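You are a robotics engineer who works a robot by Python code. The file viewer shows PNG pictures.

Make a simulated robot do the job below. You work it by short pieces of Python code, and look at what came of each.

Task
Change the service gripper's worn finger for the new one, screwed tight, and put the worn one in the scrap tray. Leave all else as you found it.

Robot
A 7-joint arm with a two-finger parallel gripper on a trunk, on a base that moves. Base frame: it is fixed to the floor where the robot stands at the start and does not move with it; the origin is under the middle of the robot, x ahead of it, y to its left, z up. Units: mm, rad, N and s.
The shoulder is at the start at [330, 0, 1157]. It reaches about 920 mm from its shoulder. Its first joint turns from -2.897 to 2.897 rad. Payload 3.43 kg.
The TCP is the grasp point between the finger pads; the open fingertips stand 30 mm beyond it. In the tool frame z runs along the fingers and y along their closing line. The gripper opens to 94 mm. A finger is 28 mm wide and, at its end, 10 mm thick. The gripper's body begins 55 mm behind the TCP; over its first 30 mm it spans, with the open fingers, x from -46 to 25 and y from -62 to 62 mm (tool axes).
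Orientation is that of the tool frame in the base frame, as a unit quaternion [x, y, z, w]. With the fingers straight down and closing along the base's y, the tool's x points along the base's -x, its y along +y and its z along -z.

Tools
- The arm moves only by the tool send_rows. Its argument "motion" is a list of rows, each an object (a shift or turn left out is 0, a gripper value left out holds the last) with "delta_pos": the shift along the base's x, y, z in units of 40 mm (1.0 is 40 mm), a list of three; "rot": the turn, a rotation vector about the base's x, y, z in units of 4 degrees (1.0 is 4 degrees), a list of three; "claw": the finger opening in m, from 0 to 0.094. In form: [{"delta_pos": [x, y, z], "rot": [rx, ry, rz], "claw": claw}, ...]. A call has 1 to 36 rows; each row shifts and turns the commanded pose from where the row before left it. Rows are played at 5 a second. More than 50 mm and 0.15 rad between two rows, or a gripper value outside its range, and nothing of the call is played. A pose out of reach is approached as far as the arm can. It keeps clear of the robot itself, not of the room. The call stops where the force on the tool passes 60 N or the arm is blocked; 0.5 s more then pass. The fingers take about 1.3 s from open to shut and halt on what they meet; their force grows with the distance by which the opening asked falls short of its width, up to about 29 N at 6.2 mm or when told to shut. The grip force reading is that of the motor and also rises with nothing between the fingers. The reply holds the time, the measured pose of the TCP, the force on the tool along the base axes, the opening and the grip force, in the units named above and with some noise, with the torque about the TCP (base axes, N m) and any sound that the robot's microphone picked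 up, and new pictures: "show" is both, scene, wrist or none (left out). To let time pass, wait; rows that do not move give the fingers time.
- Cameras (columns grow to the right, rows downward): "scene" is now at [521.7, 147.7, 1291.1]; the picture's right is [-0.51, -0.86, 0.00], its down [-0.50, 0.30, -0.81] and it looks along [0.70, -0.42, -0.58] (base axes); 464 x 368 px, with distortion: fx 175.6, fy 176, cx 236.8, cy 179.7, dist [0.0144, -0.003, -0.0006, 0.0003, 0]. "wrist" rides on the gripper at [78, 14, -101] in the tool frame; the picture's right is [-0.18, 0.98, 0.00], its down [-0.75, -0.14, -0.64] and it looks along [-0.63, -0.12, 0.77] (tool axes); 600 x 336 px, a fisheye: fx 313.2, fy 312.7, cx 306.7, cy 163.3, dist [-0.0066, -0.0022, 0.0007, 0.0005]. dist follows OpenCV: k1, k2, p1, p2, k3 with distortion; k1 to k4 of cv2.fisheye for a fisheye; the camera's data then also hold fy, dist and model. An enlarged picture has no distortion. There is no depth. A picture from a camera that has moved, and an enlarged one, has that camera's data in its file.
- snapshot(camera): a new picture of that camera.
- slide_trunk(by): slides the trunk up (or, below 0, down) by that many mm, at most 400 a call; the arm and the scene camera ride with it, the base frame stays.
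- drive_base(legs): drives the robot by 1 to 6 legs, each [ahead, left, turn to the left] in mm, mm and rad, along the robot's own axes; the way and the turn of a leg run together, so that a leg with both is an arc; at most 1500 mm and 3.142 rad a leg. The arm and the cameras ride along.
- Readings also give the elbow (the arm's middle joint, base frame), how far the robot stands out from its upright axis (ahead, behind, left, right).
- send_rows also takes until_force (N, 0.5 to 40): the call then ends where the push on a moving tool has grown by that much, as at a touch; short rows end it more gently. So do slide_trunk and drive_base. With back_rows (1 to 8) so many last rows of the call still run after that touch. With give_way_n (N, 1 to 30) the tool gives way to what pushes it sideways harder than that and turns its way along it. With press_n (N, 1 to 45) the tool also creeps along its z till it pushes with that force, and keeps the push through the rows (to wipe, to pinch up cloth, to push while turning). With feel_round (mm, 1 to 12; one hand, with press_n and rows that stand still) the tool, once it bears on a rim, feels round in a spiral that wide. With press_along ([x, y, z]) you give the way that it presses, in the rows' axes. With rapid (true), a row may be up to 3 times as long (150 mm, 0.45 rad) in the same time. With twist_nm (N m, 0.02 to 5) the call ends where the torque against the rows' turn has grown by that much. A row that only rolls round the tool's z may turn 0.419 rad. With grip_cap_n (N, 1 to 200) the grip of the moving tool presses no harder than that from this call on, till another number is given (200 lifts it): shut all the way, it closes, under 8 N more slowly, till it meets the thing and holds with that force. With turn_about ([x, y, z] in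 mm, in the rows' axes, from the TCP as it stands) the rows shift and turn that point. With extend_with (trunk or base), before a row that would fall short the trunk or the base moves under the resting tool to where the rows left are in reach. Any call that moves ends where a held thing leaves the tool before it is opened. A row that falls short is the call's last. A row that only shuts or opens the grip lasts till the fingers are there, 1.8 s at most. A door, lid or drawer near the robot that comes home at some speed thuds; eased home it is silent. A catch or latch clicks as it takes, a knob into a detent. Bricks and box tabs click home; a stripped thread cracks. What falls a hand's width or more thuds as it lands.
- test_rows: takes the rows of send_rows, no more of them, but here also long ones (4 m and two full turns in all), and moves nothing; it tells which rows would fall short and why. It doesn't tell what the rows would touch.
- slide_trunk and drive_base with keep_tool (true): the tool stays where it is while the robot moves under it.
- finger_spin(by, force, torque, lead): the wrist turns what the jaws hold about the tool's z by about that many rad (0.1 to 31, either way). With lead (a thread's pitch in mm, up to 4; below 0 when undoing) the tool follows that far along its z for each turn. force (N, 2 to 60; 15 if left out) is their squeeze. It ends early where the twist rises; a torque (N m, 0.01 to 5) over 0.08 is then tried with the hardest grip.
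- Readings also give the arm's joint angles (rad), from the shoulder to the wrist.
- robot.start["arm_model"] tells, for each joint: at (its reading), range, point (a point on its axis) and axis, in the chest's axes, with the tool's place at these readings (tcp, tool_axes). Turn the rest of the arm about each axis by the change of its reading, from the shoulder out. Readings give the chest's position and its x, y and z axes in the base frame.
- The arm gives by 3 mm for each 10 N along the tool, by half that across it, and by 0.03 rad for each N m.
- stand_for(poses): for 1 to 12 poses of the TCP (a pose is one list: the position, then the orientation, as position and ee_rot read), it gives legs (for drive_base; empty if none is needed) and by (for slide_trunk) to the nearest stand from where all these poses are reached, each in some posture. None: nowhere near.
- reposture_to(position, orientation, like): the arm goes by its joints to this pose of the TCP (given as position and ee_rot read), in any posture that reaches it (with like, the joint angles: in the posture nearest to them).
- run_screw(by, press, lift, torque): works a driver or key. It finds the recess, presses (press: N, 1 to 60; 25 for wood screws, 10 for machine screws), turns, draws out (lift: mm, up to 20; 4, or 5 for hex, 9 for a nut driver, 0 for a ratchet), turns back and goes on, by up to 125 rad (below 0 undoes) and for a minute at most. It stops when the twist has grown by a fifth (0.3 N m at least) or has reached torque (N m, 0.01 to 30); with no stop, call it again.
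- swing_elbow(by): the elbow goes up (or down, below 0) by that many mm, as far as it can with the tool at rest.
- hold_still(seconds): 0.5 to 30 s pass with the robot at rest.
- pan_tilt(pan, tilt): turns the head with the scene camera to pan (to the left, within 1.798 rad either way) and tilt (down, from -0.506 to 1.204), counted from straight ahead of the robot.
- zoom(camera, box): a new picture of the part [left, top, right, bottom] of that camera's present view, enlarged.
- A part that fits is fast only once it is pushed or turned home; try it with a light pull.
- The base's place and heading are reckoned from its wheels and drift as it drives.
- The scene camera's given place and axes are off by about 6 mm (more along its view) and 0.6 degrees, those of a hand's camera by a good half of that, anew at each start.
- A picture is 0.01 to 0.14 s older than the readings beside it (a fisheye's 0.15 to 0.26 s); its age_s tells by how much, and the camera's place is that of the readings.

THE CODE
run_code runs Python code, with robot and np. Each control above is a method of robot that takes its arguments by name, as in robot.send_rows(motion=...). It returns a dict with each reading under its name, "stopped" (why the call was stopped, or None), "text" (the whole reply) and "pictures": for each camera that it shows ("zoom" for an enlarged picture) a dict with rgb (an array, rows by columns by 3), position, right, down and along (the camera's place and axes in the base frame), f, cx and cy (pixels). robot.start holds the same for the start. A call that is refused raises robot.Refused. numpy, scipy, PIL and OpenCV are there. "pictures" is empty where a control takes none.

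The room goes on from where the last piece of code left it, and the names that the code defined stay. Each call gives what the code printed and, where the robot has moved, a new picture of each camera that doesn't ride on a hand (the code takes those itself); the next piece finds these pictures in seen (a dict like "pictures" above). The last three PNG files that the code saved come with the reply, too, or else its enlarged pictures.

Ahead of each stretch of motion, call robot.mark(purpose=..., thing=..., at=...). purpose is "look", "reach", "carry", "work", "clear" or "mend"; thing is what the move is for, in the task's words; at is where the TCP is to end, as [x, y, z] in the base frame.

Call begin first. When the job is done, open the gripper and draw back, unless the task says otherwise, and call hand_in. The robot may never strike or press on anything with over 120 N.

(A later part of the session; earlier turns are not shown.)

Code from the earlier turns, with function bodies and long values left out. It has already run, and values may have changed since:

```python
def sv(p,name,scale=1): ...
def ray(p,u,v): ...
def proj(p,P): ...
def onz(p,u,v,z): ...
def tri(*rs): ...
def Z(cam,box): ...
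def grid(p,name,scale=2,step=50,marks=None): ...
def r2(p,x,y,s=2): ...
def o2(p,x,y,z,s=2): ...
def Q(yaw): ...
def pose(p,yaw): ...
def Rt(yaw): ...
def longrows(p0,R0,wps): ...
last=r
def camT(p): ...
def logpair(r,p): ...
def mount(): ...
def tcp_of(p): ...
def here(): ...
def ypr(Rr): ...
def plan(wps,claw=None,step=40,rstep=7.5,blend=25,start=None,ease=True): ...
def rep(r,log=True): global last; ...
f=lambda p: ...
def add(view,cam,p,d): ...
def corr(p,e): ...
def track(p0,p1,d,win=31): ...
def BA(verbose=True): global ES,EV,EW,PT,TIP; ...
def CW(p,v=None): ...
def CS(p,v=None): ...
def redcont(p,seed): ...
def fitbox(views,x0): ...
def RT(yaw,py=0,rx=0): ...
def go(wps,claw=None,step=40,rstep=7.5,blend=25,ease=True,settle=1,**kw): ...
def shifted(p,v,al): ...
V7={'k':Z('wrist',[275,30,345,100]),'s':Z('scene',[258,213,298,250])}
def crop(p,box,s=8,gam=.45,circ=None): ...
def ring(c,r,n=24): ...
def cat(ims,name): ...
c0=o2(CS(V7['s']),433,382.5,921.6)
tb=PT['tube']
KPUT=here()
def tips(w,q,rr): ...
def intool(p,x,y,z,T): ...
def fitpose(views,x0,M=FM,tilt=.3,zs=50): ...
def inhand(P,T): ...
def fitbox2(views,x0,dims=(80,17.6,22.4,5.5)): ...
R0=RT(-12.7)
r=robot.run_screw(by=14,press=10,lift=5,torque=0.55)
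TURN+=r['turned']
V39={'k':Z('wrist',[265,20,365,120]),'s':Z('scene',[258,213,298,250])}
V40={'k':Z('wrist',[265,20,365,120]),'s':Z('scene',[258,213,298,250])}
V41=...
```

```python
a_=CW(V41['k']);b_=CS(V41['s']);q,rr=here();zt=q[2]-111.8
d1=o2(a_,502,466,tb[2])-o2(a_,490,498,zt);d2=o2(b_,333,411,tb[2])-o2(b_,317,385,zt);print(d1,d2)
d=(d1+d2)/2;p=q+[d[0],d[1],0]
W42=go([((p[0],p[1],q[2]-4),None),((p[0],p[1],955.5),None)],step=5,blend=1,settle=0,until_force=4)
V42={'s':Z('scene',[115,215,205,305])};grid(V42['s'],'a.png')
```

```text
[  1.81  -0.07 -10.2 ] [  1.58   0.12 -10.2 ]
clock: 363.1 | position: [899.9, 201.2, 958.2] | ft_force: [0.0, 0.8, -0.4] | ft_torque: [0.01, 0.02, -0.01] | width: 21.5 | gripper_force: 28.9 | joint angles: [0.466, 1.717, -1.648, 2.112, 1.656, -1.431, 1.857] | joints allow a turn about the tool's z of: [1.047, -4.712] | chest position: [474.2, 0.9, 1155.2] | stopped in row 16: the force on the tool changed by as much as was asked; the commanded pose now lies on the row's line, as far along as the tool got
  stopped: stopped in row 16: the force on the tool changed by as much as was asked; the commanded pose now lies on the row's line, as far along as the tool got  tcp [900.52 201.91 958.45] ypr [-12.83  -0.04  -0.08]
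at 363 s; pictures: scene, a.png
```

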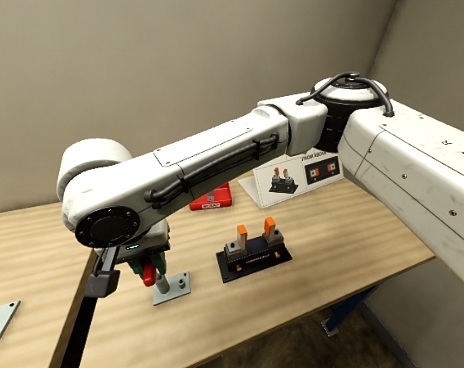

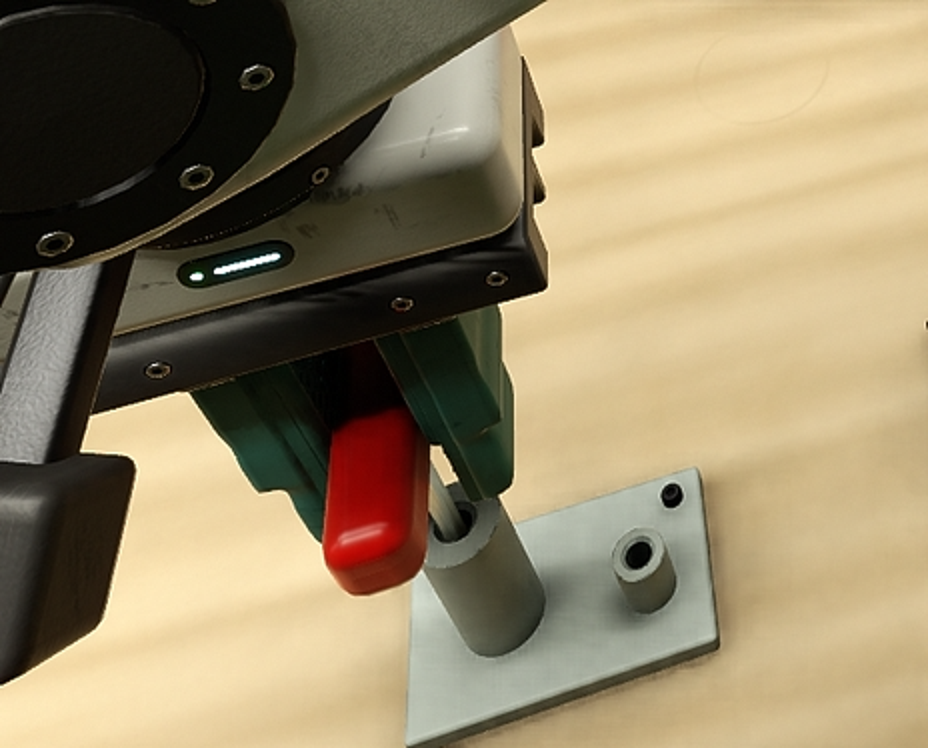

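```python
q,rr=here()
robot.mark(purpose='clear',thing='hex key',at=[890,190,1100])
rep(robot.send_rows(motion=[{'claw':0.045}]),False)
W43=go([((q[0],q[1],1030),None),((890,190,1100),None)],claw=94,step=35,settle=2)
V43={'all':Z('scene',[130,165,305,315]),'t':Z('scene',[184,170,238,215]),'g':Z('scene',[258,213,298,250])}
grid(V43['all'],'a.png');grid(V43['t'],'b.png');grid(CS(V43['g']),'c.png',marks=[PT[n] for n in('wNR','wNL','wFR','wFL','screw','fNR','fFR')])
```

```text
clock: 364.0 | position: [900.1, 201.2, 957.8] | ft_force: [-0.5, -0.9, 0.5] | mean force: [0.16, -0.12, -0.18] | ft_torque: [0.01, 0.02, 0.0] | width: 44.7 | gripper_force: 0.0 | joint angles: [0.466, 1.716, -1.649, 2.11, 1.655, -1.431, 1.855] | joints allow a turn about the tool's z of: [1.047, -4.712] | chest position: [474.2, 0.9, 1155.3]
  stopped: None  tcp [900.7  202.01 958.14] ypr [-12.83  -0.03  -0.08]
clock: 366.0 | position: [889.7, 188.0, 1098.5] | ft_force: [0.2, 0.2, -0.1] | mean force: [-0.21, -0.22, 0.02] | ft_torque: [0.02, -0.01, 0.0] | width: 93.8 | gripper_force: 0.2 | joint angles: [0.525, 1.897, -1.356, 2.068, 1.957, -1.595, 1.806] | joints allow a turn about the tool's z of: [1.222, -4.887] | chest position: [474.2, 0.9, 1155.1]
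  stopped: None  tcp [ 890.73  188.13 1098.41] ypr [-12.68  -0.07   0.05]
at 366 s; pictures: scene, a.png, b.png, c.png
```

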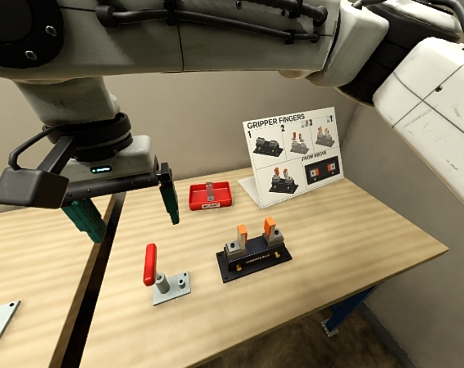

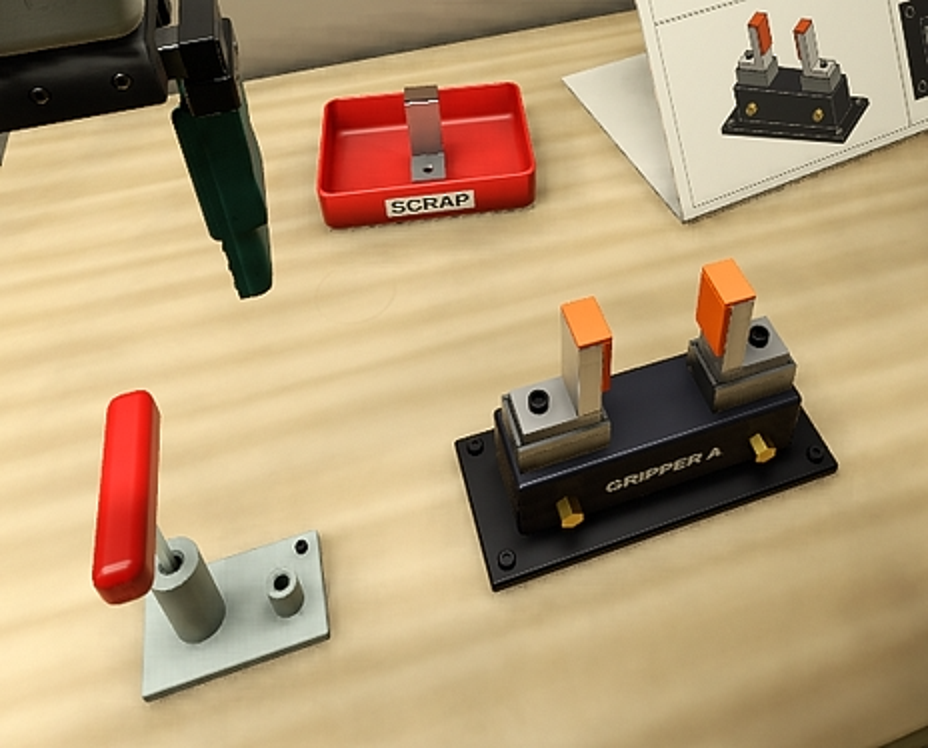

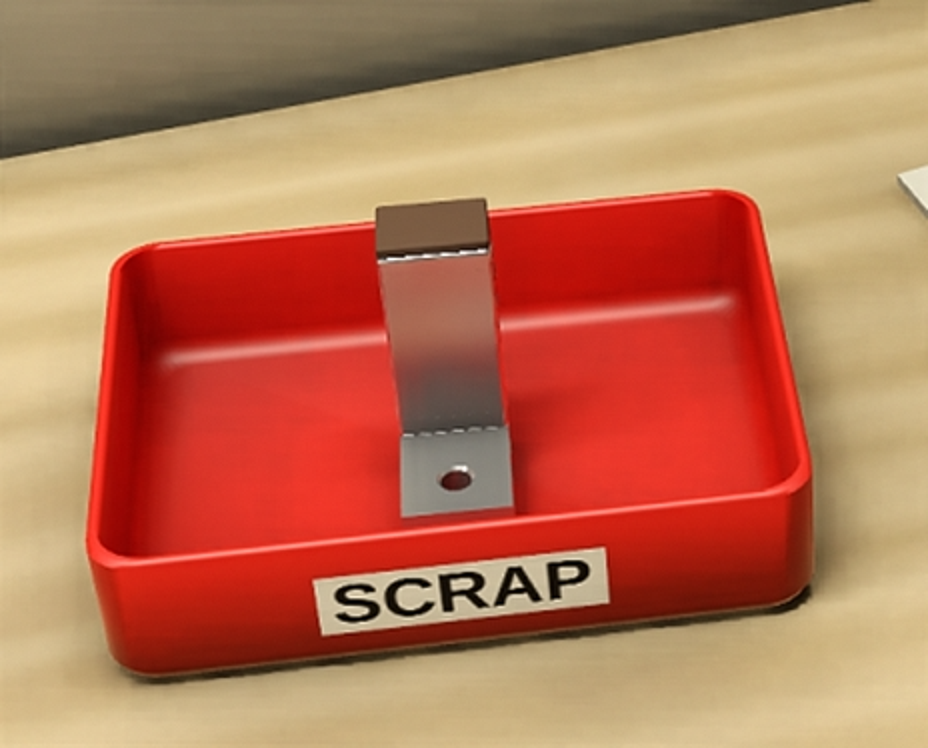

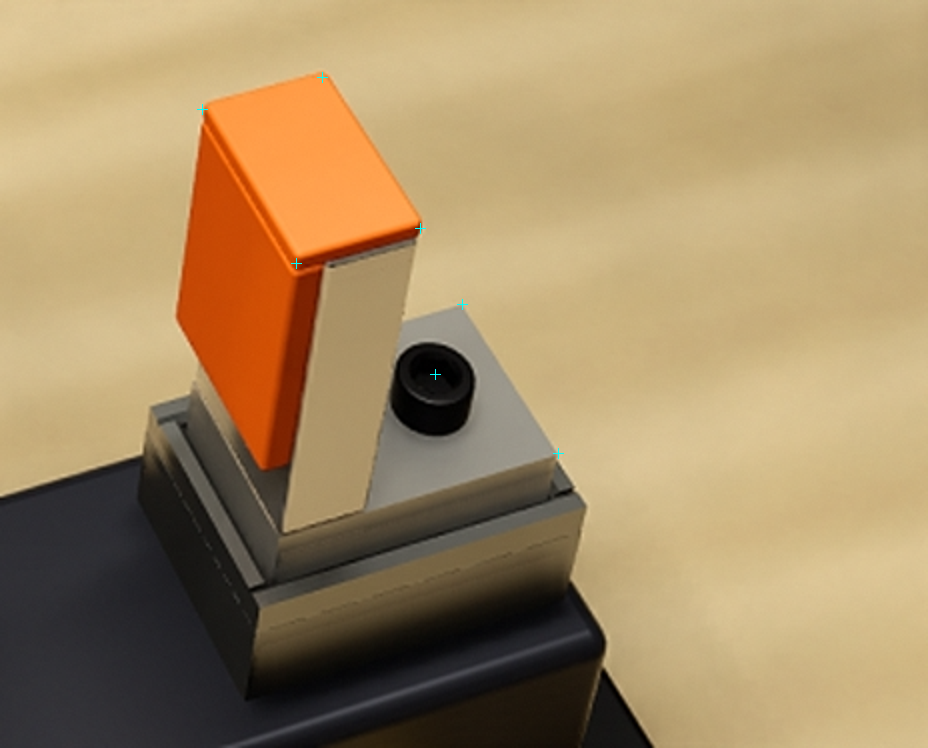

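Request:
hand_in()

```text
Handed in.
```

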